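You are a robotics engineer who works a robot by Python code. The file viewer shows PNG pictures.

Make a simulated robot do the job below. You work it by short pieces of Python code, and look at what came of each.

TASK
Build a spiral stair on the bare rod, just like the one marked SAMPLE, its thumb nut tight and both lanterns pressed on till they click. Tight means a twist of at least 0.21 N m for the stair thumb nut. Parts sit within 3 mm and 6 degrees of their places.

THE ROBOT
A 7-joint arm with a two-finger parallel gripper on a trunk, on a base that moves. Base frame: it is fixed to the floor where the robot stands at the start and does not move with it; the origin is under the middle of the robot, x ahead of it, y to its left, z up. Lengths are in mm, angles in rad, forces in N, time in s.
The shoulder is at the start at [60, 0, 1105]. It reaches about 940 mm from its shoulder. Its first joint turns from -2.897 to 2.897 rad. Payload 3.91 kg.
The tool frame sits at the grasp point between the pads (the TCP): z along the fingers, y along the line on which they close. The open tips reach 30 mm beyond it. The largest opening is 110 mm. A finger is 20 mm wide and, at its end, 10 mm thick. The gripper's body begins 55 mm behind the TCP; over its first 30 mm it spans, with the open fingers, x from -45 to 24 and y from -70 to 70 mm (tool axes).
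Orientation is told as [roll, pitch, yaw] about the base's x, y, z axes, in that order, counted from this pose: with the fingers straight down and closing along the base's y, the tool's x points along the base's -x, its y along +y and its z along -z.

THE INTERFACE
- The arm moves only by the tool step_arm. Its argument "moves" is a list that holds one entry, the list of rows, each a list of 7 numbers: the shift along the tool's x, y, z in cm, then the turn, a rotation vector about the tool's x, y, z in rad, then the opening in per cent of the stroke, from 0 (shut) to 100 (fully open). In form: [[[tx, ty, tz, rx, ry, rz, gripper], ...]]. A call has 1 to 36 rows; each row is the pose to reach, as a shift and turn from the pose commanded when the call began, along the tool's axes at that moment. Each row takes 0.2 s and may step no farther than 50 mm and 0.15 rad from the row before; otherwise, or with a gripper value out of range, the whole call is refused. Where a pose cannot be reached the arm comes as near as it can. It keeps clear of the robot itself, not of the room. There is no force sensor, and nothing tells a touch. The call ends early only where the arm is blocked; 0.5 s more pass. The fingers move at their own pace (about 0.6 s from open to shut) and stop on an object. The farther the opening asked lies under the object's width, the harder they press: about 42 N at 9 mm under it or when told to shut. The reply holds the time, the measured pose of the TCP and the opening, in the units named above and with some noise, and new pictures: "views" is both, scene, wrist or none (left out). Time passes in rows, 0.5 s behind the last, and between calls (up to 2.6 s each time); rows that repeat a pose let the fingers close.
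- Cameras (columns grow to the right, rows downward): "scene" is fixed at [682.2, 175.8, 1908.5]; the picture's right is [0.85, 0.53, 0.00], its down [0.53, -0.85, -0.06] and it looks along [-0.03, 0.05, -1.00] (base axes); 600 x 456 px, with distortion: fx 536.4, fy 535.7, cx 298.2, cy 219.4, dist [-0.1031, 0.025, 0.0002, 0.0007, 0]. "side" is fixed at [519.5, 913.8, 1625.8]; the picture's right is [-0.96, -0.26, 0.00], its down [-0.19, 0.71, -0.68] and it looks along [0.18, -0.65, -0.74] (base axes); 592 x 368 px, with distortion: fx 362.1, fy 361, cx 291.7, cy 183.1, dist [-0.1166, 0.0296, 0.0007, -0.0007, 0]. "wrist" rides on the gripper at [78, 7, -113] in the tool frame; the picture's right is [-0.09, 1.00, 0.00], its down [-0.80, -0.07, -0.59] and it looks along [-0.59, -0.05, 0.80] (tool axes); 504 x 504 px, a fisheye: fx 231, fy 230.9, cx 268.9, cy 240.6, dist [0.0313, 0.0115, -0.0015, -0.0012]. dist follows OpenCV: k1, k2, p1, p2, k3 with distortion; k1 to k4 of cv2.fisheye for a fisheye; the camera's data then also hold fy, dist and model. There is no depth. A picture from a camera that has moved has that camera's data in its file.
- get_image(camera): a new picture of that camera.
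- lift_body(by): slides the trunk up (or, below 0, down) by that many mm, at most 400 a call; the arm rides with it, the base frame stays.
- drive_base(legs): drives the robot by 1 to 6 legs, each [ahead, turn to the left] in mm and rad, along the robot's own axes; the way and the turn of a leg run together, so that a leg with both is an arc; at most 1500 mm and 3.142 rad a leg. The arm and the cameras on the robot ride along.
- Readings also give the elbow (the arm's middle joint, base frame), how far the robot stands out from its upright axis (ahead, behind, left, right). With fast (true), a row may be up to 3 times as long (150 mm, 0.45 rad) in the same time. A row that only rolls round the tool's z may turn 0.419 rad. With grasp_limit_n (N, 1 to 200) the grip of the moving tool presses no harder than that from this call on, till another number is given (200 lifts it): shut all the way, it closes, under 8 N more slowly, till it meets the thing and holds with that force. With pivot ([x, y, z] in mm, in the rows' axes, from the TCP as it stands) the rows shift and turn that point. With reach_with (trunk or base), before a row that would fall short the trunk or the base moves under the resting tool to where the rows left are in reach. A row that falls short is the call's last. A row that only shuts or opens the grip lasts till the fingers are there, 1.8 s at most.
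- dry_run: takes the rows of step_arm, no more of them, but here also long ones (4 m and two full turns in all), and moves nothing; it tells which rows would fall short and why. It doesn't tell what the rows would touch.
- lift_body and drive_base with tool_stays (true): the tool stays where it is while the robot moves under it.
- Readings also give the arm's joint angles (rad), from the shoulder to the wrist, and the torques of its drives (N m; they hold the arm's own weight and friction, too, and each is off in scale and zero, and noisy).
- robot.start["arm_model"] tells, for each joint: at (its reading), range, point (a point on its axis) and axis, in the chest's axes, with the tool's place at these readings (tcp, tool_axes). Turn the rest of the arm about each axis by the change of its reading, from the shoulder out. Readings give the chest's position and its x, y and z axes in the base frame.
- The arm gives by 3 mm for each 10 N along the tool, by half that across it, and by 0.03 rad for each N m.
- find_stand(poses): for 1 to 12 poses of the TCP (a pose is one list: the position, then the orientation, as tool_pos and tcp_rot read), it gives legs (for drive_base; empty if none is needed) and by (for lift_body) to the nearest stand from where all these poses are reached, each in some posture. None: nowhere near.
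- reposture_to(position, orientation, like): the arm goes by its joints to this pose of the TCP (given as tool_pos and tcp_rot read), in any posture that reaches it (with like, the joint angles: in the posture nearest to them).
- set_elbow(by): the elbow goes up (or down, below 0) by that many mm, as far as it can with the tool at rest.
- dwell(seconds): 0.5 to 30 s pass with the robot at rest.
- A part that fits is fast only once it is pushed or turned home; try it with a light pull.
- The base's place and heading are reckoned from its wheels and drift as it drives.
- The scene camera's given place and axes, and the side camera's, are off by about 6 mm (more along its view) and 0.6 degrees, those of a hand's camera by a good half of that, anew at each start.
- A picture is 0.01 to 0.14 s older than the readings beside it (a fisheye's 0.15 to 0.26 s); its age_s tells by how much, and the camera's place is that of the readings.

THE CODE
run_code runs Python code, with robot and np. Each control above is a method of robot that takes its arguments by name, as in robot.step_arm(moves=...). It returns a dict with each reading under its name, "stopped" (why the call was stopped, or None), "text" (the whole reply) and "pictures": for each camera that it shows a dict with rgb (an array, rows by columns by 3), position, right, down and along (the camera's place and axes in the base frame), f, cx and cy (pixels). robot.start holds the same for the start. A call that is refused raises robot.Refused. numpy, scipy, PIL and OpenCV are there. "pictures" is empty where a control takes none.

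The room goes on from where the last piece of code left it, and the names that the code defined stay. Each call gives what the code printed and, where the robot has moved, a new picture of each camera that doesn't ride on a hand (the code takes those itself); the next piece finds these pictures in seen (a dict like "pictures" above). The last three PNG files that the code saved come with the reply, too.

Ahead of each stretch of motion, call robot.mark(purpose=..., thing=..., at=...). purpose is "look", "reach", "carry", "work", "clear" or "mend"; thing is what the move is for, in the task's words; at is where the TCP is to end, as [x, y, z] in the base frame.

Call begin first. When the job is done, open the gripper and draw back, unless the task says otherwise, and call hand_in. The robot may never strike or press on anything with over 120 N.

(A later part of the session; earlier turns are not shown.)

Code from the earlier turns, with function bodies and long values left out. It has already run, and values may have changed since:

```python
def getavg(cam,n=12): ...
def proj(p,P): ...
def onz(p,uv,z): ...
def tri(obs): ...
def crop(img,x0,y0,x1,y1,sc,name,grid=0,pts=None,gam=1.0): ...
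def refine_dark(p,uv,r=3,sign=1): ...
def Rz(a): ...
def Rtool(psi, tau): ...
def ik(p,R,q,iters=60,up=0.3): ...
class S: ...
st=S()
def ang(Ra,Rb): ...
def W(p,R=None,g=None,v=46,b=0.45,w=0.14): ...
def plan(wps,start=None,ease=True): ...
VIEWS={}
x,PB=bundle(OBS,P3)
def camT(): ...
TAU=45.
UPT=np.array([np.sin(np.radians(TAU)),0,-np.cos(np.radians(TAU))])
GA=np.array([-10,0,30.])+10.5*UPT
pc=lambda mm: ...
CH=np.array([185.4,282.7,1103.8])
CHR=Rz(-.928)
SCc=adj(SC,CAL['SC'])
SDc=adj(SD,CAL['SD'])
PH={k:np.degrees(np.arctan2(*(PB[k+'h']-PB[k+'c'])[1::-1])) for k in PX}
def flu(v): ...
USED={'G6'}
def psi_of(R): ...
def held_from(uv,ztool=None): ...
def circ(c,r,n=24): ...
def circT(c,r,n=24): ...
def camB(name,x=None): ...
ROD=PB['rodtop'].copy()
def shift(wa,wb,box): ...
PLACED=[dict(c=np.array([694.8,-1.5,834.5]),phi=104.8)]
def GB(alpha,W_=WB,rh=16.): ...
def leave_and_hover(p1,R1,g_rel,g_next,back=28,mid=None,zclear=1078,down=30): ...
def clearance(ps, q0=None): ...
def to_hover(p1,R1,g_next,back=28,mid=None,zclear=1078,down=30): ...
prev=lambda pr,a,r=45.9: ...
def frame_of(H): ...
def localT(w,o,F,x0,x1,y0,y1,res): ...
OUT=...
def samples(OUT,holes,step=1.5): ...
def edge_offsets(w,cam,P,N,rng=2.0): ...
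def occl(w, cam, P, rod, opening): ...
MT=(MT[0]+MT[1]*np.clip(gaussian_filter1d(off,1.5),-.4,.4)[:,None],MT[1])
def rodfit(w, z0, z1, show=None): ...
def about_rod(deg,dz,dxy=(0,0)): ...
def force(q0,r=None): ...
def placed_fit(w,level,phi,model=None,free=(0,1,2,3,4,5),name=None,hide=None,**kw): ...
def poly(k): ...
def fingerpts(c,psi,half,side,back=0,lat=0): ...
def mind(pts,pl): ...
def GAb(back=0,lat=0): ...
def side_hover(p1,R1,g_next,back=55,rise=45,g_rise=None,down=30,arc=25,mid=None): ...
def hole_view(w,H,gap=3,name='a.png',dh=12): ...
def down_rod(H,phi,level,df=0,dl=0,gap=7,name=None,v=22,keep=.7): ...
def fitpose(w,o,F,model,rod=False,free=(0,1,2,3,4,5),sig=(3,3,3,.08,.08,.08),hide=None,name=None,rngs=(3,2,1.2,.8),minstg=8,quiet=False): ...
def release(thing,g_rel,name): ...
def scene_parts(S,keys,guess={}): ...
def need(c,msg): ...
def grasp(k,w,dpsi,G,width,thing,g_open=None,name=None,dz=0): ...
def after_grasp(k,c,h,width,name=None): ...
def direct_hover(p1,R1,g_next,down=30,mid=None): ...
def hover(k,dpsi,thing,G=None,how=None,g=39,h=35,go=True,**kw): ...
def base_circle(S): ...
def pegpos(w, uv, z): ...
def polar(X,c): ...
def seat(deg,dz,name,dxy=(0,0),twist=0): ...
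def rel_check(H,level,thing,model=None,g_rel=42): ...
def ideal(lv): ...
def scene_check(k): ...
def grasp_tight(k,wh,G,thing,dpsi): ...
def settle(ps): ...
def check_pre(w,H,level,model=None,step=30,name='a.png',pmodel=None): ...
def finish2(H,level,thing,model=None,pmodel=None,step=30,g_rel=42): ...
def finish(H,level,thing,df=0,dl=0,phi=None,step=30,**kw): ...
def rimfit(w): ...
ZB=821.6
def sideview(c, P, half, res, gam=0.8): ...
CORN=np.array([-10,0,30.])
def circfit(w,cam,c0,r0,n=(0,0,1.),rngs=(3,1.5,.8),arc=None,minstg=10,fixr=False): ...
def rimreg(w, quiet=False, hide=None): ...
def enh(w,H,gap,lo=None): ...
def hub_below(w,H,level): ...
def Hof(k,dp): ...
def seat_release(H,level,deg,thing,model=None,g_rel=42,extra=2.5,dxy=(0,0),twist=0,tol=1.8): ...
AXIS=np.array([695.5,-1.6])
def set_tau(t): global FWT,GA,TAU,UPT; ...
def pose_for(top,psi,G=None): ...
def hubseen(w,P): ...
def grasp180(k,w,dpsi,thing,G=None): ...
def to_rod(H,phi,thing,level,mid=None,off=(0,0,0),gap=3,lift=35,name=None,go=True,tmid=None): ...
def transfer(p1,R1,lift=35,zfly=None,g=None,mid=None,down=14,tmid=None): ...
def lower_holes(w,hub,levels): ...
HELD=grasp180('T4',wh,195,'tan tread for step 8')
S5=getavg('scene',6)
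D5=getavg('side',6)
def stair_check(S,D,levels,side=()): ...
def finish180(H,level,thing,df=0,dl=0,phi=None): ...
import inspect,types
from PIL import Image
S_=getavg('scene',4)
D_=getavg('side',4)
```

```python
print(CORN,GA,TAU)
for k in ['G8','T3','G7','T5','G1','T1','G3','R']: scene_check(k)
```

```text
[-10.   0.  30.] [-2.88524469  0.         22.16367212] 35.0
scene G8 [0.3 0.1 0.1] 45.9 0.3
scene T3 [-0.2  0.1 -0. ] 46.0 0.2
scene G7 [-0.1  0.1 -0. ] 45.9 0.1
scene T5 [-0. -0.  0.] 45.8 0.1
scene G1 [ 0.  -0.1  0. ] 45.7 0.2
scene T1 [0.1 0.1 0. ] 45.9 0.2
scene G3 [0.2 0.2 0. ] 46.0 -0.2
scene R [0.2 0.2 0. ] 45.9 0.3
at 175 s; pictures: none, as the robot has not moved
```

```python
PLACED[-1]=dict(c=np.array([*AXIS,ZB+96]),phi=344.8)
def qpath(ps,q0=None):
    q=np.array(q0 if q0 is not None else st.last['joint angles']);Q=[]
    for p,R,g in ps:
        q,ep,er=ik(CHR.T@(p-CH),CHR.T@R,q,iters=8);Q.append(q.copy())
    return np.array(Q)
np.set_printoptions(suppress=True,linewidth=170)
for tau,dp in((35,15),(35,23),(45,30)):
    set_tau(tau)
    ps=hover('G8',dp,'grey tread',how=to_hover,back=20,zclear=1082,go=False)
    print(tau,dp);print(qpath(ps)[::3].round(2))
set_tau(35)
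print([ (j['range']) for j in robot.start['arm_model']['joints']] if 'joints' in robot.start['arm_model'] else robot.start['arm_model'])
```

```text
28 every row is in reach ('forearm 165 body 27 fingers 21 ikerr 0.0', array([ 0.46,  0.93,  0.51,  1.77,  1.12, -0.15,  1.5 ]))
35 15
[[ 0.45  0.95  0.03  1.18 -0.27  1.58 -0.37]
 [ 0.39  0.91 -0.08  0.94 -0.13  1.87 -0.33]
 [ 0.42  0.94 -0.03  0.88  0.08  1.93  0.1 ]
 [ 0.48  0.9   0.08  0.98  0.24  1.8   0.53]
 [ 0.5   0.82  0.11  1.18  0.41  1.52  0.86]
 [ 0.45  0.74  0.07  1.42  0.6   1.18  1.1 ]
 [ 0.36  0.71  0.05  1.63  0.82  0.79  1.28]
 [ 0.25  0.73  0.07  1.76  1.12  0.39  1.4 ]
 [ 0.46  0.91  0.51  1.78  1.22 -0.14  1.42]
 [ 0.45  0.92  0.49  1.77  1.09 -0.13  1.55]]
27 every row is in reach ('forearm 165 body 27 fingers 21 ikerr 0.0', array([0.33, 0.89, 0.29, 1.74, 1.52, 0.09, 1.08]))
35 23
[[ 0.45  0.95  0.03  1.18 -0.27  1.58 -0.37]
 [ 0.39  0.91 -0.08  0.94 -0.13  1.87 -0.33]
 [ 0.42  0.94 -0.03  0.88  0.08  1.93  0.1 ]
 [ 0.48  0.9   0.09  0.97  0.24  1.79  0.54]
 [ 0.49  0.83  0.11  1.18  0.41  1.51  0.87]
 [ 0.43  0.76  0.07  1.41  0.61  1.16  1.1 ]
 [ 0.34  0.73  0.05  1.62  0.84  0.77  1.27]
 [ 0.24  0.77  0.09  1.74  1.15  0.37  1.37]
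 [ 0.32  0.88  0.27  1.75  1.48  0.11  1.12]]
26 every row is in reach ('forearm 132 body 27 fingers 21 ikerr 2.6', array([0.28, 0.9 , 0.14, 1.79, 1.98, 0.42, 0.53]))
45 30
[[ 0.45  0.95  0.03  1.18 -0.27  1.58 -0.37]
 [ 0.39  0.92 -0.08  0.92 -0.12  1.9  -0.34]
 [ 0.44  1.   -0.    0.8   0.1   2.01  0.11]
 [ 0.53  0.98  0.18  0.88  0.26  1.9   0.58]
 [ 0.56  0.9   0.22  1.13  0.46  1.59  0.88]
 [ 0.52  0.82  0.16  1.41  0.71  1.19  1.02]
 [ 0.44  0.79  0.15  1.66  1.06  0.76  1.03]
 [ 0.38  0.84  0.25  1.8   1.8   0.35  0.64]
 [ 0.27  0.9   0.12  1.79  1.98  0.43  0.54]]
{'at': [-0.28047, 0.10315, 0.16406, 2.28097, -0.02461, 0.75904, 0.46129], 'range': [[-2.86234, 2.86234], [-1.46608, 2.05949], [-2.56563, 2.56563], [0.03491, 2.56563], [-2.86234, 2.86234], [-2.00713, 2.00713], [-3.00197, 3.00197]], 'point': [[60.0, -0.1, -159.9], [60.0, -0.1, 0.1], [71.3, 3.1, 113.5], [131.5, 26.9, 374.2], [225.5, 72.5, 319.0], [372.2, 145.5, 146.3], [372.2, 145.5, 76.3]], 'axis': [[0.0, 0.0001, -1.0], [-0.2768, 0.9609, 0.0001], [0.0989, 0.0284, 0.9947], [-0.4291, 0.9031, 0.0169], [0.6163, 0.3064, -0.7254], [-0.4452, 0.8954, 0.0], [0.0, 0.0, -1.0]], 'slides': [False, False, False, False, False, False, False], 'tcp': [372.2, 145.5, -58.7], 'tool_axes': [[-1.0, 0.0, 0.0], [0.0, 1.0, 0.0], [0.0, 0.0, -1.0]]}
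at 175 s; pictures: scene, side
```

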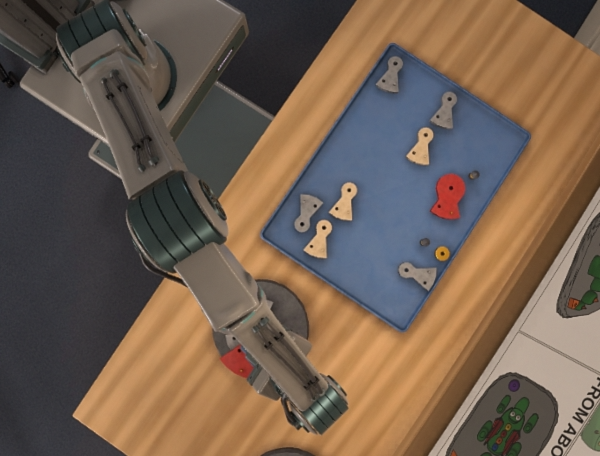

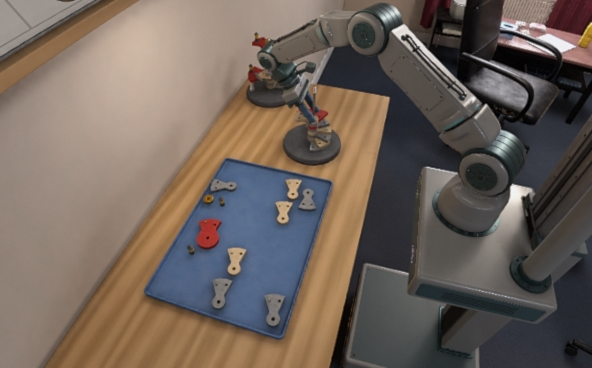

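```python
def to_hover(p1,R1,g_next,back=28,mid=None,zclear=1078,down=30,tmid=None,a0=None,a1=None):
    f=st.R[:,2].copy();f[2]=0;f/=np.linalg.norm(f)
    if a0 is None:
        a0=psi_of(st.R)
        if a0>335:a0-=360
    if a1 is None:
        a1=psi_of(R1)
        if a1>335:a1-=360
    top=st.p-back*f; top[2]=max(zclear,st.p[2]+25)
    B=p1+[0,0,down]
    m=(top+B)/2 if mid is None else np.array(mid,float)
    if mid is None or mid[2]==0: m[2]=top[2]-10
    return settle(plan([W(top,b=25),W(m,Rtool((a0+a1)/2,TAU if tmid is None else tmid),g_next),W(B,R1,b=15),W(p1,R1,v=20)]))
set_tau(45)
ps=hover('G8',30,'grey tread',how=to_hover,back=20,zclear=1082,tmid=33,go=False)
print(qpath(ps)[::2].round(2));print(np.array([p for p,_,_ in ps])[::2].round(0))
wh=hover('G8',30,'grey tread',how=to_hover,back=20,zclear=1082,tmid=33)
S_=getavg('scene',4);D_=getavg('side',4);stair_check(S_,D_,range(3,9))
```

```text
26 every row is in reach ('forearm 146 body 27 fingers 21 ikerr 0.0', array([0.28, 0.9 , 0.14, 1.79, 1.98, 0.41, 0.53]))
[[ 0.45  0.95  0.03  1.18 -0.27  1.58 -0.37]
 [ 0.4   0.89 -0.05  1.02 -0.22  1.79 -0.43]
 [ 0.39  0.92 -0.08  0.91 -0.05  1.9  -0.19]
 [ 0.42  0.93 -0.03  0.9   0.09  1.91  0.11]
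 [ 0.45  0.91  0.04  0.95  0.19  1.83  0.41]
 [ 0.47  0.86  0.09  1.06  0.3   1.68  0.67]
 [ 0.47  0.82  0.1   1.21  0.43  1.47  0.86]
 [ 0.45  0.78  0.09  1.37  0.58  1.24  1.  ]
 [ 0.42  0.76  0.08  1.53  0.77  0.98  1.08]
 [ 0.4   0.77  0.11  1.67  1.02  0.71  1.07]
 [ 0.4   0.81  0.21  1.77  1.41  0.44  0.91]
 [ 0.33  0.88  0.2   1.8   1.96  0.37  0.52]
 [ 0.27  0.9   0.13  1.79  1.98  0.42  0.54]]
[[ 711.   -2.  976.]
 [ 725.   -1. 1066.]
 [ 742.   25. 1080.]
 [ 757.   51. 1078.]
 [ 773.   78. 1075.]
 [ 788.  104. 1066.]
 [ 803.  130. 1049.]
 [ 818.  156. 1025.]
 [ 833.  182.  993.]
 [ 848.  208.  957.]
 [ 863.  234.  922.]
 [ 872.  250.  880.]
 [ 872.  250.  871.]]
26 every row is in reach ('forearm 146 body 27 fingers 21 ikerr 0.0', array([0.28, 0.9 , 0.14, 1.79, 1.98, 0.41, 0.53]))
t 180.2 rows 26 pos [872.5, 250.6, 869.7] err [ 0.1  1.  -0.4] [-0.002 -0.001 -0.001] open 39.3 
  q [0.379, 0.916, 0.265, 1.796, 2.028, 0.34, 0.415] elb [548.6, 167.5, 1307.6] tq [-0.19, -23.02, 1.96, -4.48, 0.1, 0.8, 0.07] chest [186.0, 282.4, 1105.2]
3 [ 0.2 -0.5] [45.75, 164.21] ideal 164.6 
4 [ 0.1 -0.4] [45.68, 194.09] ideal 194.6 
5 [ 0.1 -0.1] [45.28, 224.07] ideal 224.6 
6 [ 0.4 -0.3] [45.28, 254.89] ideal 254.6 
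7 [0.2 0.3] [45.31, 315.77] ideal 314.6 
8 [ 0.2 -0.1] [45.96, 345.53] ideal 344.6
at 180 s; pictures: scene, side, c.png
```

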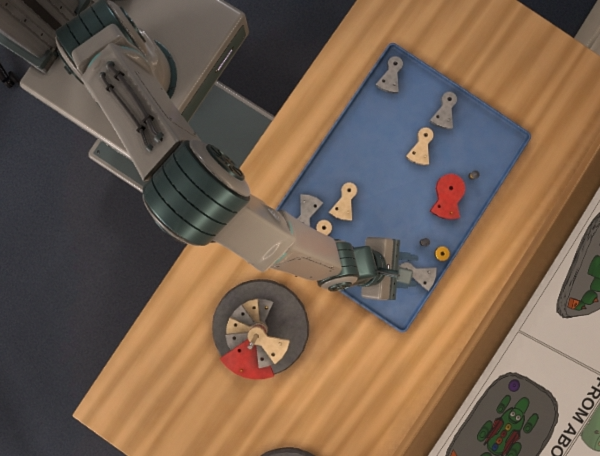

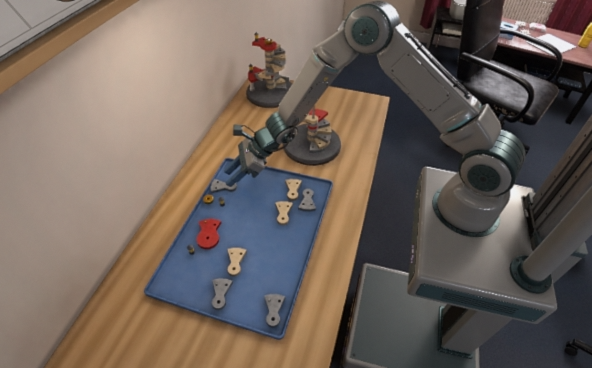

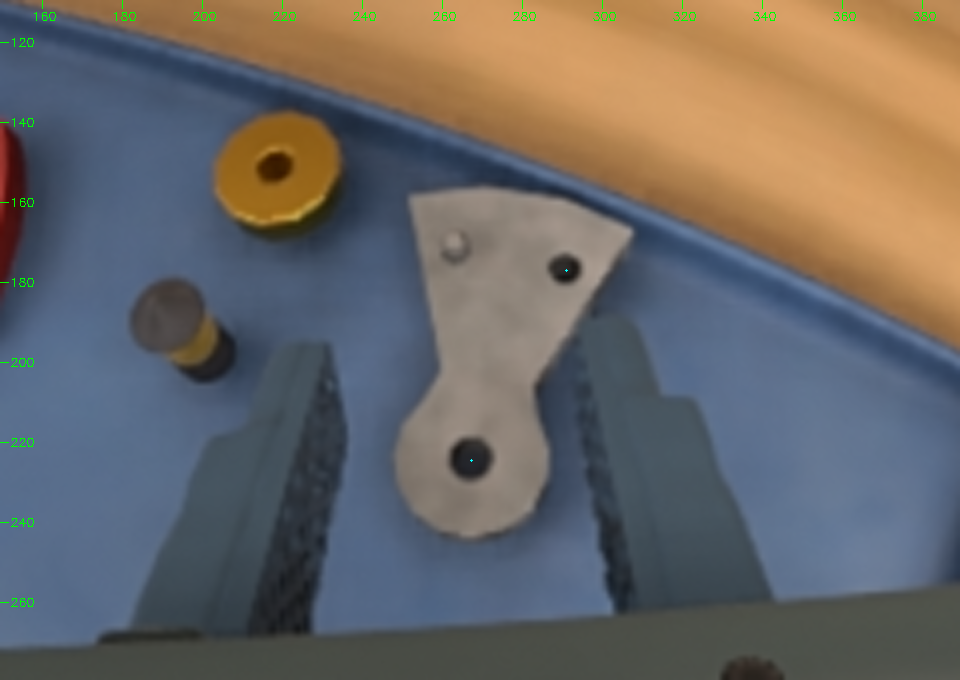

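```python
PLACED[-1]['phi']=345.2
scene_check('T3')
HELD=grasp('G8',wh,30,GA,32,'grey tread')
ps=to_rod(HELD,ideal(9),'grey tread',9,go=False);print(qpath(ps)[::2].round(2));print(np.array([p for p,_,_ in ps])[::2].round(0))
```

```text
scene T3 [-0.3  0.1 -0. ] 46.0 0.2
seen [885.25 256.16 817.37] 45.89 -2.25
t 181.8 rows 6 pos [874.2, 249.3, 834.1] err [ 1.8  0.  -0.3] [-0.001 -0.002 -0.005] open 30.1 
  q [0.344, 0.991, 0.218, 1.761, 2.087, 0.389, 0.349] elb [565.6, 169.6, 1279.9] tq [0.36, -23.2, 1.57, -4.32, 0.07, 0.73, 0.06] chest [185.9, 282.3, 1105.2]
plane from scale -16.35 from arm -16.78
expected [ 13.09   0.59 -16.78] [ 52.93 -22.2  -16.86] held [ 12.91  -0.18 -16.57] [ 52.57 -23.42 -16.57] corner z 0.5
15 every row is in reach ('forearm 145 body 69 fingers 11 ikerr 0.0', array([ 0.83,  0.54, -0.01,  1.73,  0.9 ,  1.14,  0.98]))
[[ 0.33  0.95  0.2   1.78  2.02  0.39  0.44]
 [ 0.41  0.78  0.21  1.85  1.69  0.41  0.72]
 [ 0.45  0.61  0.11  1.89  1.37  0.56  1.01]
 [ 0.49  0.48  0.01  1.87  1.15  0.76  1.16]
 [ 0.61  0.44 -0.04  1.81  1.01  0.98  1.15]
 [ 0.77  0.5  -0.06  1.73  0.91  1.16  1.04]
 [ 0.82  0.54 -0.03  1.73  0.9   1.15  0.99]
 [ 0.84  0.54 -0.01  1.73  0.89  1.14  0.98]]
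[[ 872.  249.  851.]
 [ 852.  221.  919.]
 [ 823.  181.  991.]
 [ 791.  135. 1057.]
 [ 746.   73. 1095.]
 [ 695.    2. 1090.]
 [ 686.  -11. 1069.]
 [ 686.  -11. 1065.]]
at 182 s; pictures: scene, side, b.png
```

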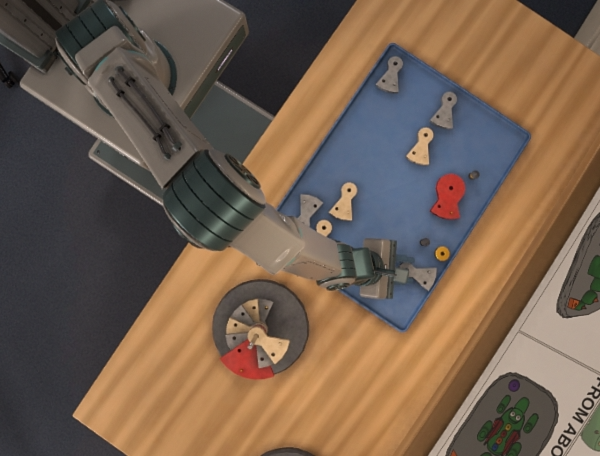

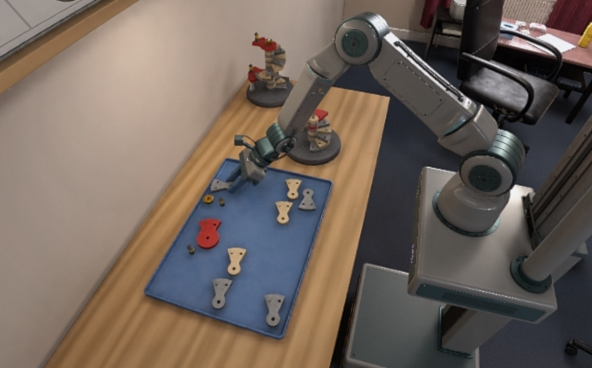

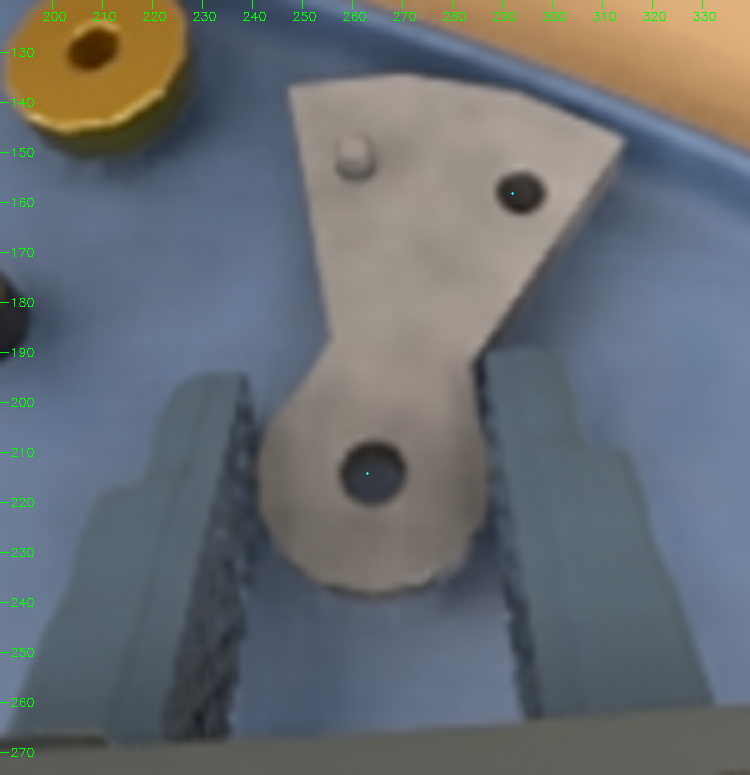

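```python
w=to_rod(HELD,ideal(9),'grey tread',9)
```

```text
15 every row is in reach ('forearm 145 body 69 fingers 11 ikerr 0.0', array([ 0.83,  0.54, -0.01,  1.73,  0.9 ,  1.14,  0.98]))
t 185.0 rows 15 pos [687.1, -8.6, 1067.2] err [0.9 2.  1.8] [-0.003 -0.001 -0.002] open 30.1 
  q [0.866, 0.539, 0.028, 1.74, 0.876, 1.126, 0.995] elb [392.8, 106.8, 1412.3] tq [0.26, -19.36, 0.3, -6.46, 0.66, 0.41, 0.05] chest [185.9, 282.2, 1105.2]
[ 0.3497  1.9824  1.4153 -0.0032  0.     -0.0014]
hub at [ 695.87   -0.08 1049.93] axis by pose: fwd -1.34 left -0.81
at 185 s; pictures: scene, side, a.png
```

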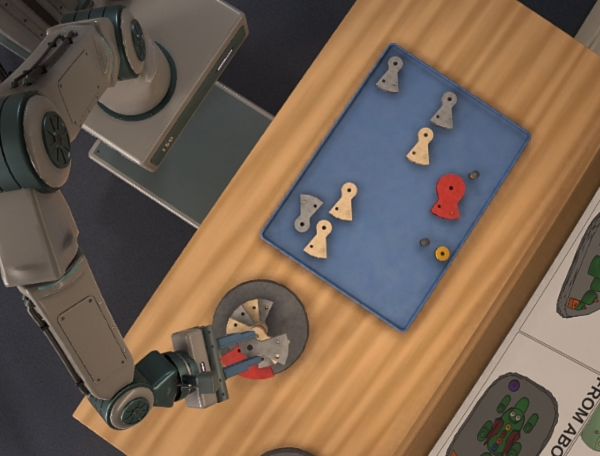

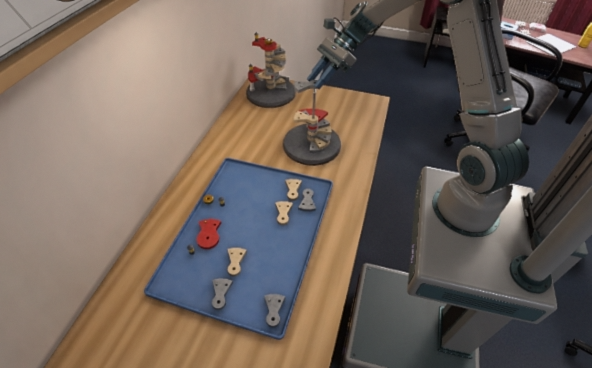

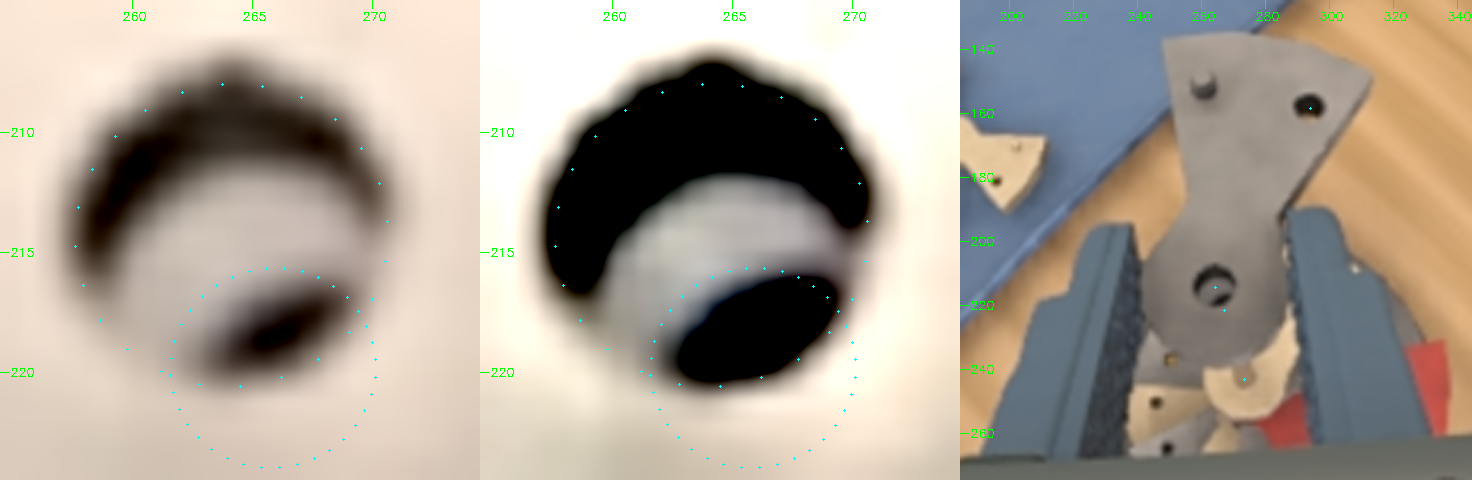

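```python
print(finish(HELD,9,'grey tread',df=-0.9,dl=-0.9))
```

```text
11 ('forearm 170 body 35 fingers 10 ikerr 0.0', array([0.88, 0.74, 0.04, 1.77, 0.97, 0.98, 0.78]))
t 187.4 rows 11 pos [685.7, -11.9, 952.9] err [-0.6 -0.7  0.7] [-0.004 -0.002 -0.005] open 30.4 
  q [0.887, 0.738, 0.054, 1.78, 0.963, 0.967, 0.784] elb [422.8, 59.8, 1358.4] tq [-0.96, -20.08, 1.33, -3.76, 0.19, 0.98, 0.1] chest [185.8, 281.9, 1105.2]
[-0.0632 -0.4232  0.4113 -0.0053 -0.0015 -0.0045]
hub at [695.56  -2.69 935.91] hole at [740.06   8.82 935.92]
held 6dof: fit n 101 med 0.17 d [1.54 1.17 2.14] deg [-1.94 -0.1  -0.9 ] dil -0.06 sd [0.12 0.11 0.48 0.29 0.37 0.11 0.04]
held flat: fit n 94 med 0.19 d [2.69 1.48 0.  ] deg [ 0.   0.  -0.7] dil -0.01 sd [0.05 0.07 0.12 0.04]
held phi 13.8 ideal 14.6 hub [696.68  -1.63 935.91]
prev: fit n 53 med 0.18 d [ 0.06  0.02 -1.2 ] deg [ 0.    0.   -0.56] dil -0.09 sd [0.09 0.06 0.25 0.11 0.04]
{'c': array([696.74439026,  -1.63314935, 916.39566903]), 'phi': np.float64(344.6449936814221)}
mismatch in tread axes [  0.05   0.74 -19.52]
Traceback (most recent call last):
  File "code96", line 1, in <module>
    print(finish(HELD,9,'grey tread',df=-0.9,dl=-0.9))
          ~~~~~~^^^^^^^^^^^^^^^^^^^^^^^^^^^^^^^^^^^^^
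  File "code60", line 29, in finish
    down_rod(H,phi,level,df=df,dl=dl,keep=.5);return finish2(H,level,thing,step=step,**kw)
                                                     ~~~~~~~^^^^^^^^^^^^^^^^^^^^^^^^^^^^^^
  File "code60", line 23, in finish2
    need(np.abs(r['tilt'][:2]).max()<3 and r['shift']<1.0 and abs(r['mm'][0])<1.2 and abs(r['mm'][1])<1.5 and abs(r['mm'][2]+19)<5.5,'before seating')
    ~~~~^^^^^^^^^^^^^^^^^^^^^^^^^^^^^^^^^^^^^^^^^^^^^^^^^^^^^^^^^^^^^^^^^^^^^^^^^^^^^^^^^^^^^^^^^^^^^^^^^^^^^^^^^^^^^^^^^^^^^^^^^^^^^^^^^^^^^^^^^^^^^^
  File "code51", line 4, in need
    if not c: raise RuntimeError('CHECK FAILED: '+msg)
              ^^^^^^^^^^^^^^^^^^^^^^^^^^^^^^^^^^^^^^^^
RuntimeError: CHECK FAILED: before seating
at 187 s; pictures: scene, side, a.png
```

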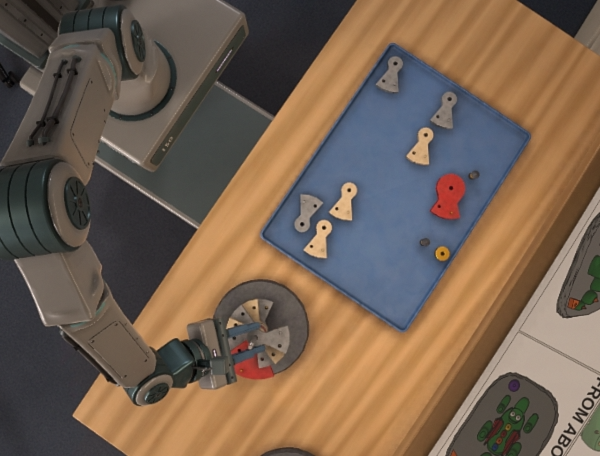

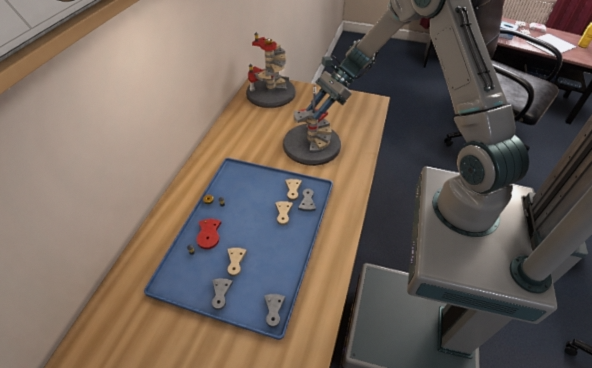

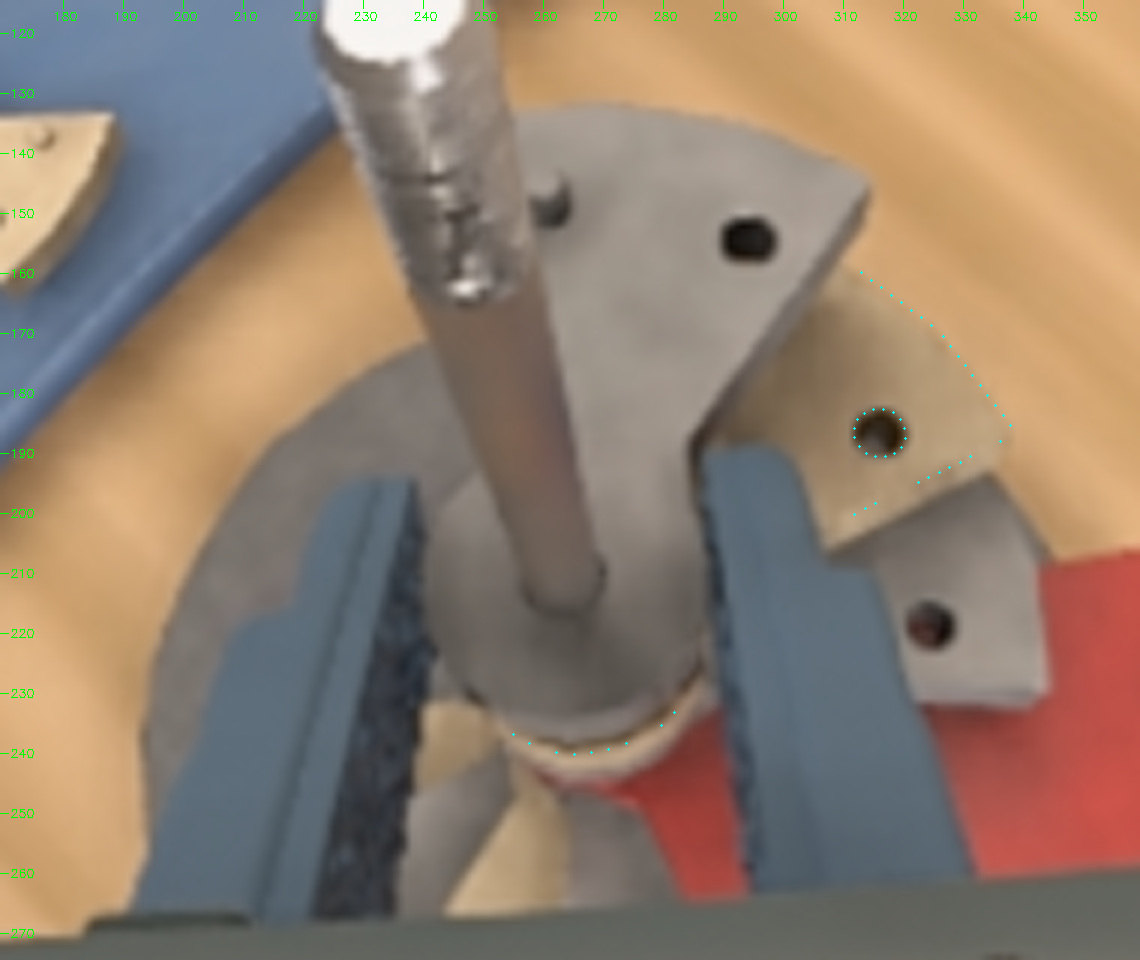

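```python
w=VIEWS['dG8']
S2=getavg('scene',8);D2=getavg('side',8)
u=proj(SCc,ROD)[0];print(u);u0,v0=u.round().astype(int)
a=crop(S_['f32'],u0-50,v0-70,u0+70,v0+40,5,None,20,[u]);b=crop(S2['f32'],u0-50,v0-70,u0+70,v0+40,5,None,20,[u])
u=proj(SDc,ROD)[0];u0,v0=u.round().astype(int)
c=crop(D_['f32'],u0-45,v0-15,u0+45,v0+85,6.667,None,20,[u]);d=crop(D2['f32'],u0-45,v0-15,u0+45,v0+85,6.667,None,20,[u])
Image.fromarray(np.vstack([np.hstack([a,b]),np.hstack([c,d])[:,:1200]])).save('a.png')
print(rodfit(w,945,975)[:3],rodfit(w,980,1010)[:3])
pts=proj(camT(),MT[0]@frame_of(HELD)[1].T+HELD['c'])
Image.fromarray(np.hstack([crop(VIEWS[n+'G8']['f32'],228,125,322,250,5,None,10,pts,gam=.7) for n in 'grd'])).save('b.png')
```

```text
[249.66244765 346.81886208]
(array([696.2117548 ,  -2.03828039]), np.float64(4.022487543838832), np.float64(41.280268592889044)) (array([696.2121623 ,  -2.03917489]), np.float64(3.990099485558799), np.float64(41.27973786339417))
at 187 s; pictures: a.png, b.png
```

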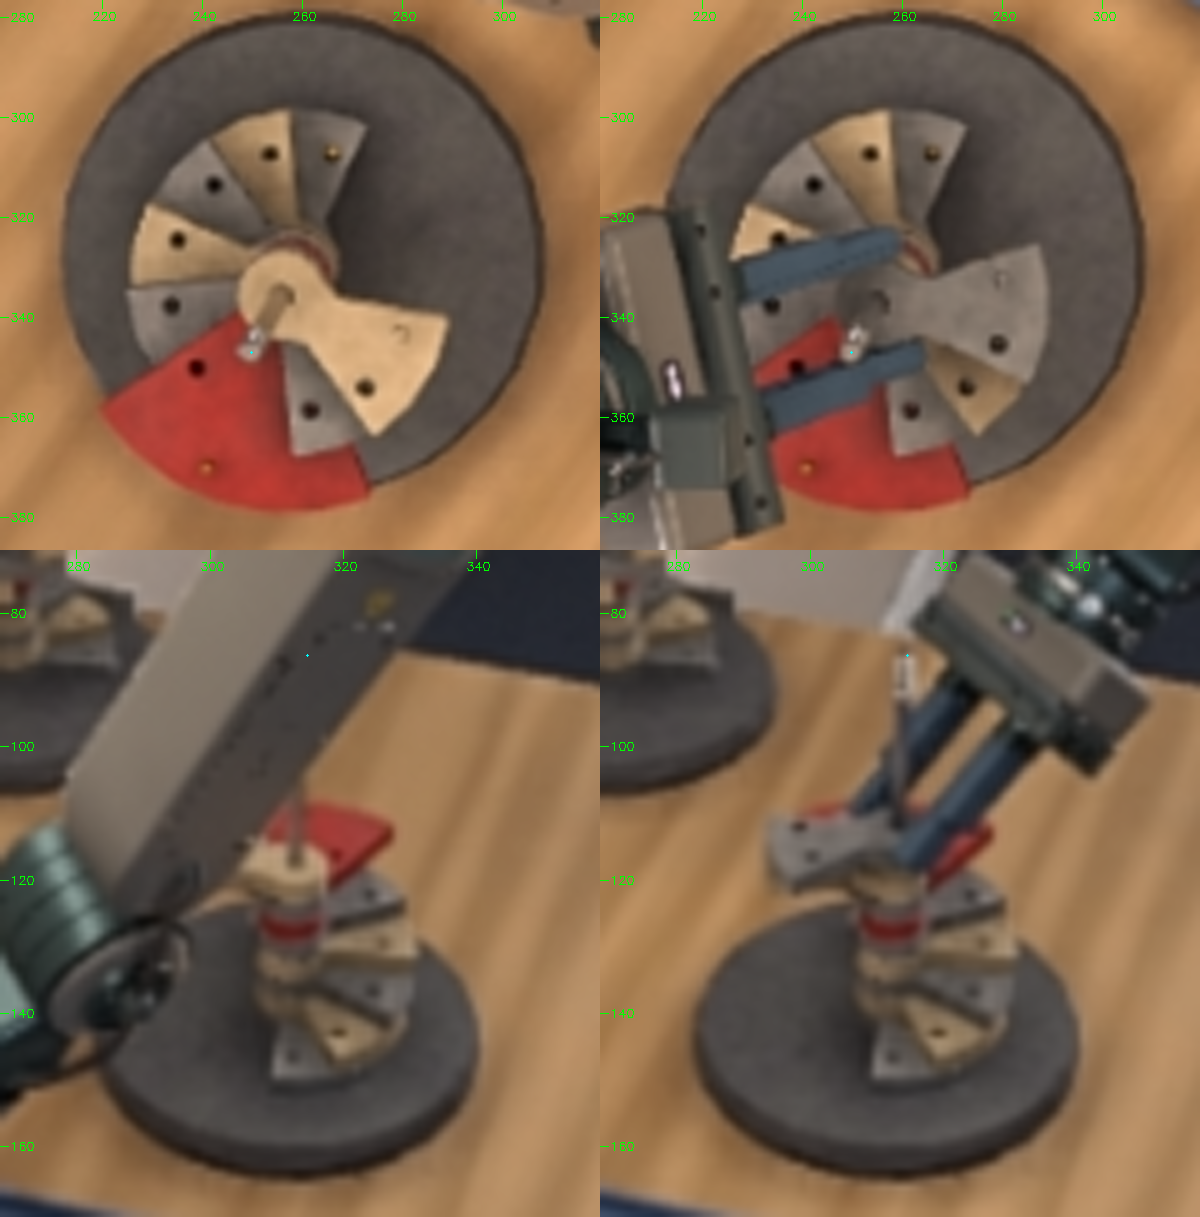

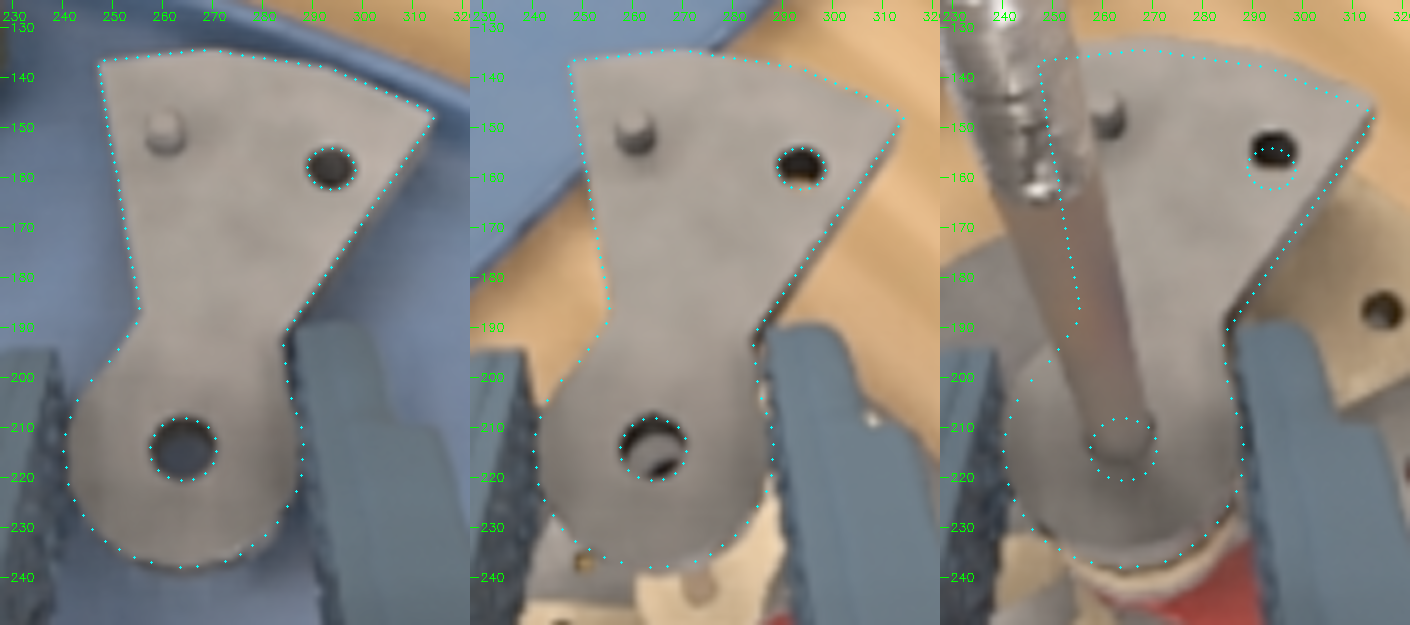

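```python
def reheld(w,H,model=None):
    o,F=frame_of(H);o1,F1=fitpose(w,o,F,model or MT,rod=True)
    H2=dict(H);ex=F1[:,0]-UPT*(UPT@F1[:,0]);H2['c']=o1;H2['h']=o1+45.9*ex/np.linalg.norm(ex);H2['uv']=proj(camT(),[H2['c'],H2['h']]);return H2
HELD=reheld(VIEWS['dG8'],HELD);print(flu(HELD['c']))
print(finish2(HELD,9,'grey tread'))
```

```text
fit n 101 med 0.17 d [1.54 1.17 2.14] deg [-1.94 -0.1  -0.9 ] dil -0.06 sd [0.12 0.11 0.48 0.29 0.37 0.11 0.04]
[ 14.83017823   0.05392551 -14.42824795]
held 6dof: fit n 102 med 0.17 d [-0.02 -0.04  0.12] deg [-1.88 -0.03  0.04] dil -0.07 sd [0.12 0.11 0.5  0.29 0.38 0.11 0.04]
held flat: fit n 100 med 0.22 d [-0.01 -0.16  0.  ] deg [0.   0.   0.23] dil -0.13 sd [0.05 0.07 0.1  0.03]
held phi 13.84 ideal 14.6 hub [696.77  -1.24 938.05]
prev: fit n 45 med 0.21 d [ 0.05 -0.08 -1.23] deg [ 0.   0.  -0.9] dil -0.08 sd [0.1  0.15 0.27 0.2  0.04]
{'c': array([696.79448533,  -1.32632734, 916.37135132]), 'phi': np.float64(344.3048902496789)}
mismatch in tread axes [ -0.     0.37 -21.68]
t 188.6 rows 5 pos [685.8, -10.4, 943.7] err [-0.5  0.8  2.2] [-0.002 -0.004 -0.002] open 30.4 
  q [0.892, 0.757, 0.058, 1.775, 0.97, 0.963, 0.766] elb [425.6, 55.4, 1354.6] tq [-0.65, -16.18, 0.78, -3.09, -0.1, -0.25, 0.06] chest [183.8, 283.4, 1105.0]
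[-0.1667 -0.4222  3.4301 -0.0021 -0.0053 -0.0017]
force [-2.3  1.3  8. ]
top z 929.77 nominal 929.6 turn in grip [-0.2  -0.35 -0.15]
t 190.2 rows 6 pos [684.7, -10.9, 955.4] err [-1.6  0.3 -0.1] [-0.004 -0.    -0.002] open 42.1 
  q [0.887, 0.733, 0.052, 1.778, 0.96, 0.976, 0.789] elb [419.9, 64.0, 1362.9] tq [0.01, -21.31, 0.22, -5.28, 0.44, 0.65, 0.11] chest [186.5, 283.2, 1104.8]
fit n 91 med 0.16 d [ 0.81  0.16 -0.4 ] deg [-2.85  0.85  2.66] dil 0.01 sd [0.14 0.11 0.57 0.4  0.38 0.1  0.04]
placed {'c': array([696.24960241,  -1.25449127, 929.19844094]), 'phi': np.float64(16.442622141285476)}
fit n 89 med 0.19 d [ 0.11 -0.25  0.  ] deg [0.   0.   2.96] dil -0.13 sd [0.05 0.06 0.1  0.03]
placed {'c': array([695.66749243,  -1.81532254, 929.6       ]), 'phi': np.float64(16.759634053349593)}
  level 8 (np.float64(46.47), np.float64(346.82)) ideal 344.6
  level 7 (np.float64(47.38), np.float64(319.7)) ideal 314.6
True
at 190 s; pictures: scene, side, a.png, b.png
```

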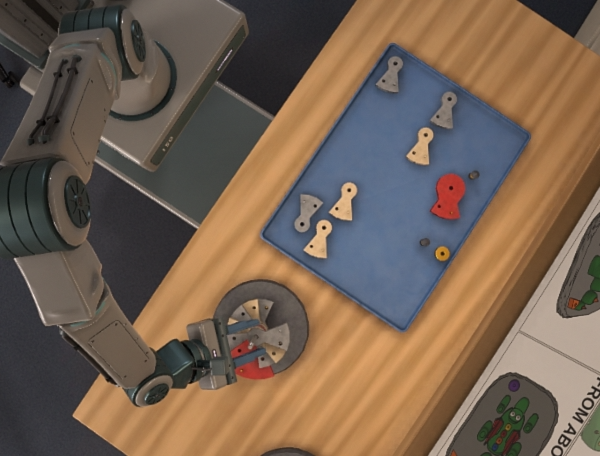

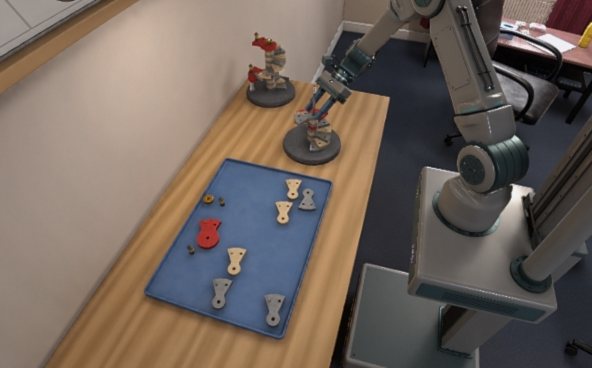

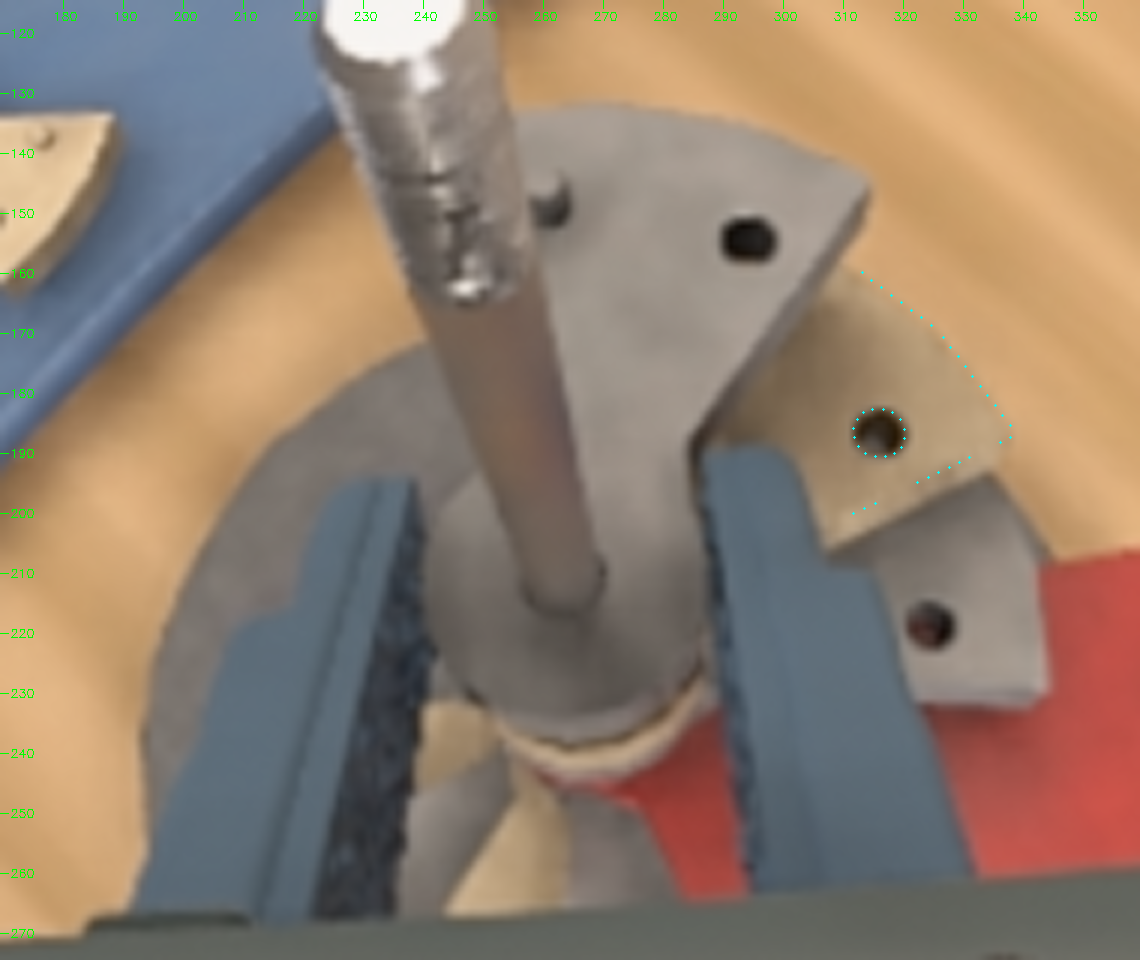

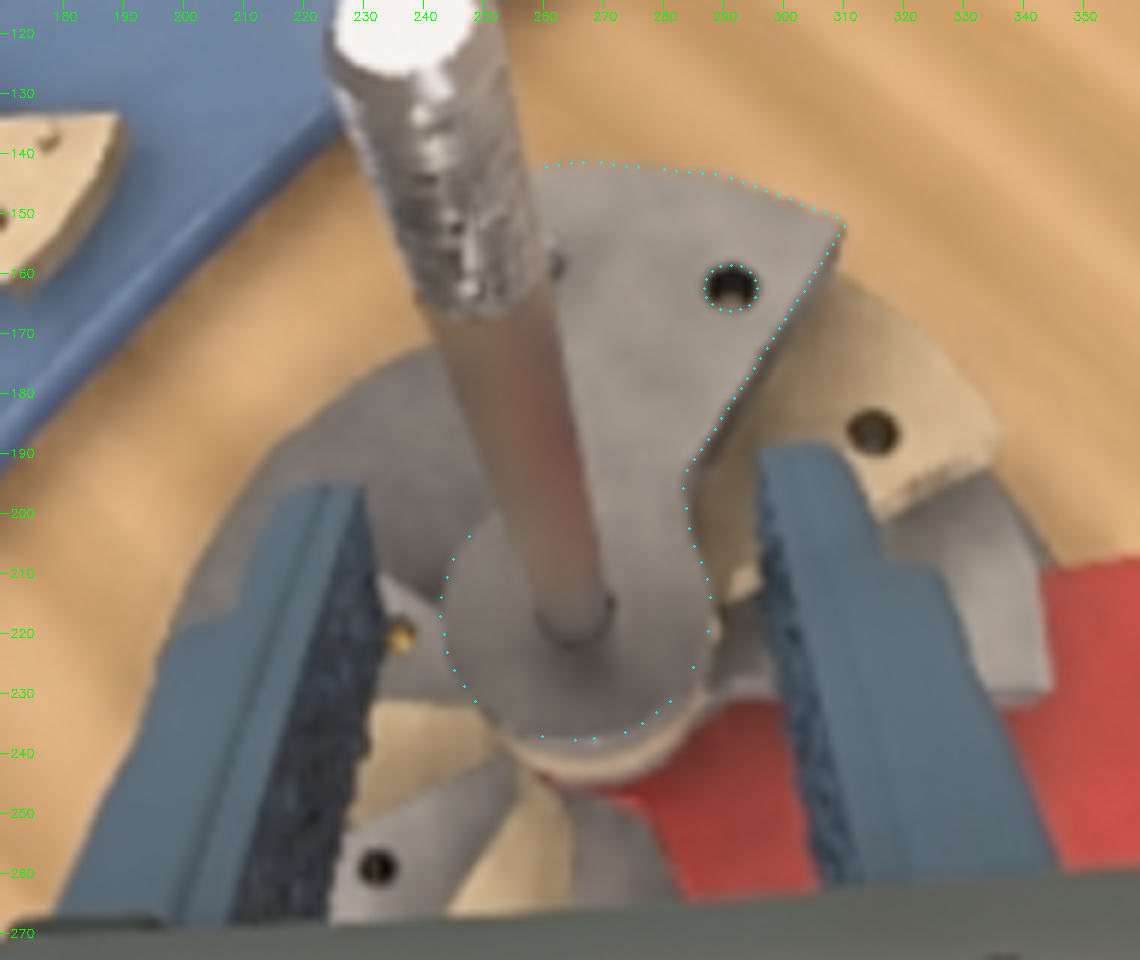

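```python
set_tau(35)
ps=hover('T3',195,'tan tread',how=to_hover,back=24,zclear=1080,go=False)
print(qpath(ps)[::2].round(2));print(np.array([p for p,_,_ in ps])[::2].round(0))
wh=hover('T3',195,'tan tread',how=to_hover,back=24,zclear=1080)
S_=getavg('scene',4);D_=getavg('side',4);stair_check(S_,D_,range(3,10))
```

```text
16 every row is in reach ('forearm 169 body 41 fingers 21 ikerr 0.0', array([0.23, 0.82, 0.12, 1.88, 0.67, 0.82, 0.64]))
[[0.88 0.69 0.04 1.77 0.94 1.02 0.83]
 [0.89 0.54 0.01 1.72 0.85 1.17 0.98]
 [0.76 0.45 0.05 1.82 0.73 1.15 0.95]
 [0.6  0.45 0.09 1.89 0.65 1.09 0.92]
 [0.46 0.53 0.12 1.93 0.63 0.99 0.83]
 [0.32 0.67 0.14 1.92 0.63 0.89 0.73]
 [0.24 0.79 0.14 1.88 0.65 0.83 0.66]
 [0.22 0.81 0.11 1.88 0.68 0.83 0.63]]
[[ 683.  -15.  982.]
 [ 671.  -23. 1071.]
 [ 678.   65. 1075.]
 [ 686.  152. 1050.]
 [ 693.  224.  997.]
 [ 699.  290.  934.]
 [ 702.  323.  882.]
 [ 702.  323.  873.]]
16 every row is in reach ('forearm 169 body 41 fingers 21 ikerr 0.0', array([0.23, 0.82, 0.12, 1.88, 0.67, 0.82, 0.64]))
t 193.7 rows 16 pos [702.6, 325.4, 872.4] err [0.2 2.2 0.2] [ 0.003 -0.002  0.004] open 39.1 
  q [0.34, 0.829, 0.267, 1.881, 0.546, 0.768, 0.731] elb [534.1, 185.9, 1332.9] tq [0.69, -20.75, 1.78, -4.0, 0.29, 0.55, 0.06] chest [186.5, 283.3, 1104.3]
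3 [ 0.7 -0.3] [45.4, 163.83] ideal 164.6 
4 [ 0.3 -0.3] [45.48, 194.09] ideal 194.6 
5 [ 0.3 -0.6] [45.5, 224.68] ideal 224.6 
6 [ 0.6 -0.2] [45.18, 255.17] ideal 254.6 
7 [0.9 1. ] [45.31, 317.02] ideal 314.6 
8 [0.2 2.7] [45.31, 348.92] ideal 344.6 
9 [-0.1  2.4] [46.68, 18.43] ideal 14.6
at 194 s; pictures: scene, side, c.png
```

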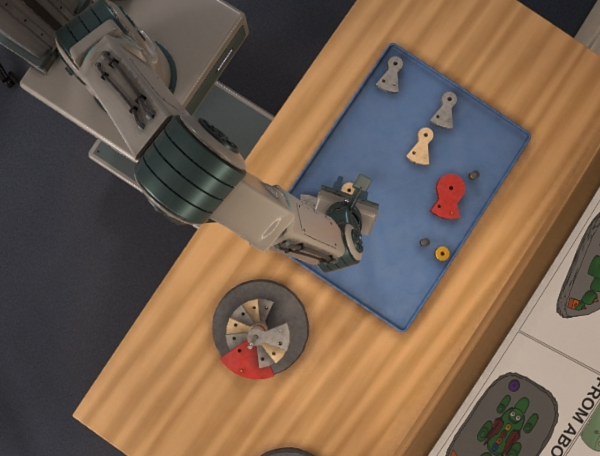

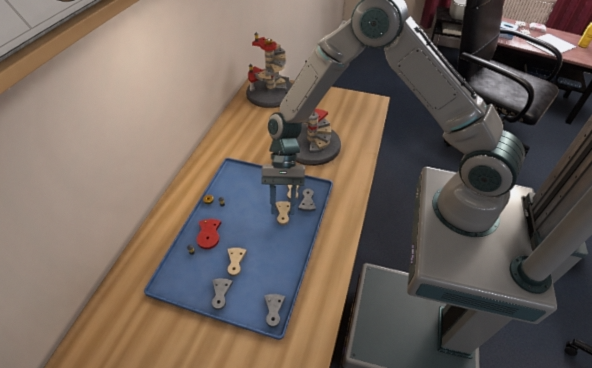

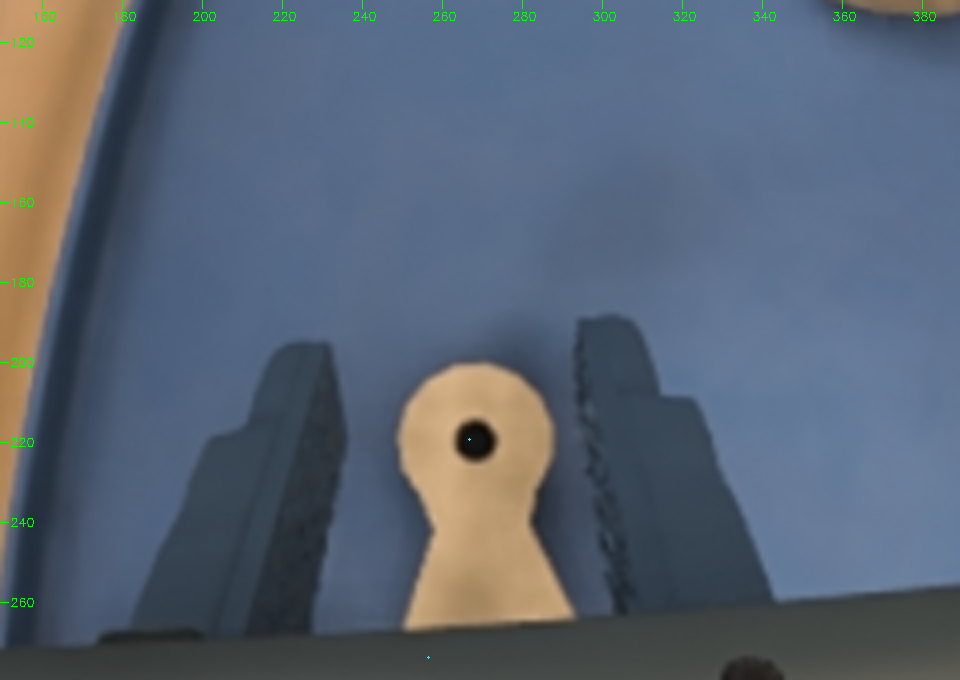

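```python
S3=getavg('scene',12);D3=getavg('side',12)
def outl(lv,phi=None,ol=None): 
    ol=OUT if ol is None else ol
    return np.c_[ol,np.zeros(len(ol))]@Rz(ideal(lv) if phi is None else phi).T+[*AXIS,ZB+12*lv]
pts=np.r_[proj(SCc,MT[0][::2]@Rz(ideal(9)).T+[*AXIS,ZB+108]),proj(SCc,[prev(dict(c=np.array([*AXIS,ZB+12*lv]),phi=ideal(lv)),0) for lv in range(1,10)])]
a=crop(S2['f32'],222,292,298,384,9,None,10,pts);b=crop(S3['f32'],222,292,298,384,9,None,10,pts)
Image.fromarray(np.hstack([a,b])).save('a.png')
stair_check(S2,D2,(7,8));stair_check(S3,D3,range(1,10))
crop(D3['f32'],285,85,345,165,12,'b.png',10);
```

```text
7 [0.5 0.3] [45.53, 316.03] ideal 314.6 
8 [0.2 0.6] [45.71, 346.33] ideal 344.6 
1 [-0.1 -2.5] [44.32, 105.21] ideal 104.6 
2 [-0.  -1.1] [45.7, 134.91] ideal 134.6 
3 [ 0.7 -0.4] [45.39, 163.83] ideal 164.6 
4 [ 0.3 -0.3] [45.48, 194.08] ideal 194.6 
5 [ 0.3 -0.6] [45.5, 224.69] ideal 224.6 
6 [ 0.6 -0.2] [45.17, 255.18] ideal 254.6 
7 [0.9 1. ] [45.3, 317.04] ideal 314.6 
8 [0.2 2.7] [45.3, 348.9] ideal 344.6 
9 [-0.1  2.4] [46.68, 18.43] ideal 14.6
at 194 s; pictures: a.png, b.png
```

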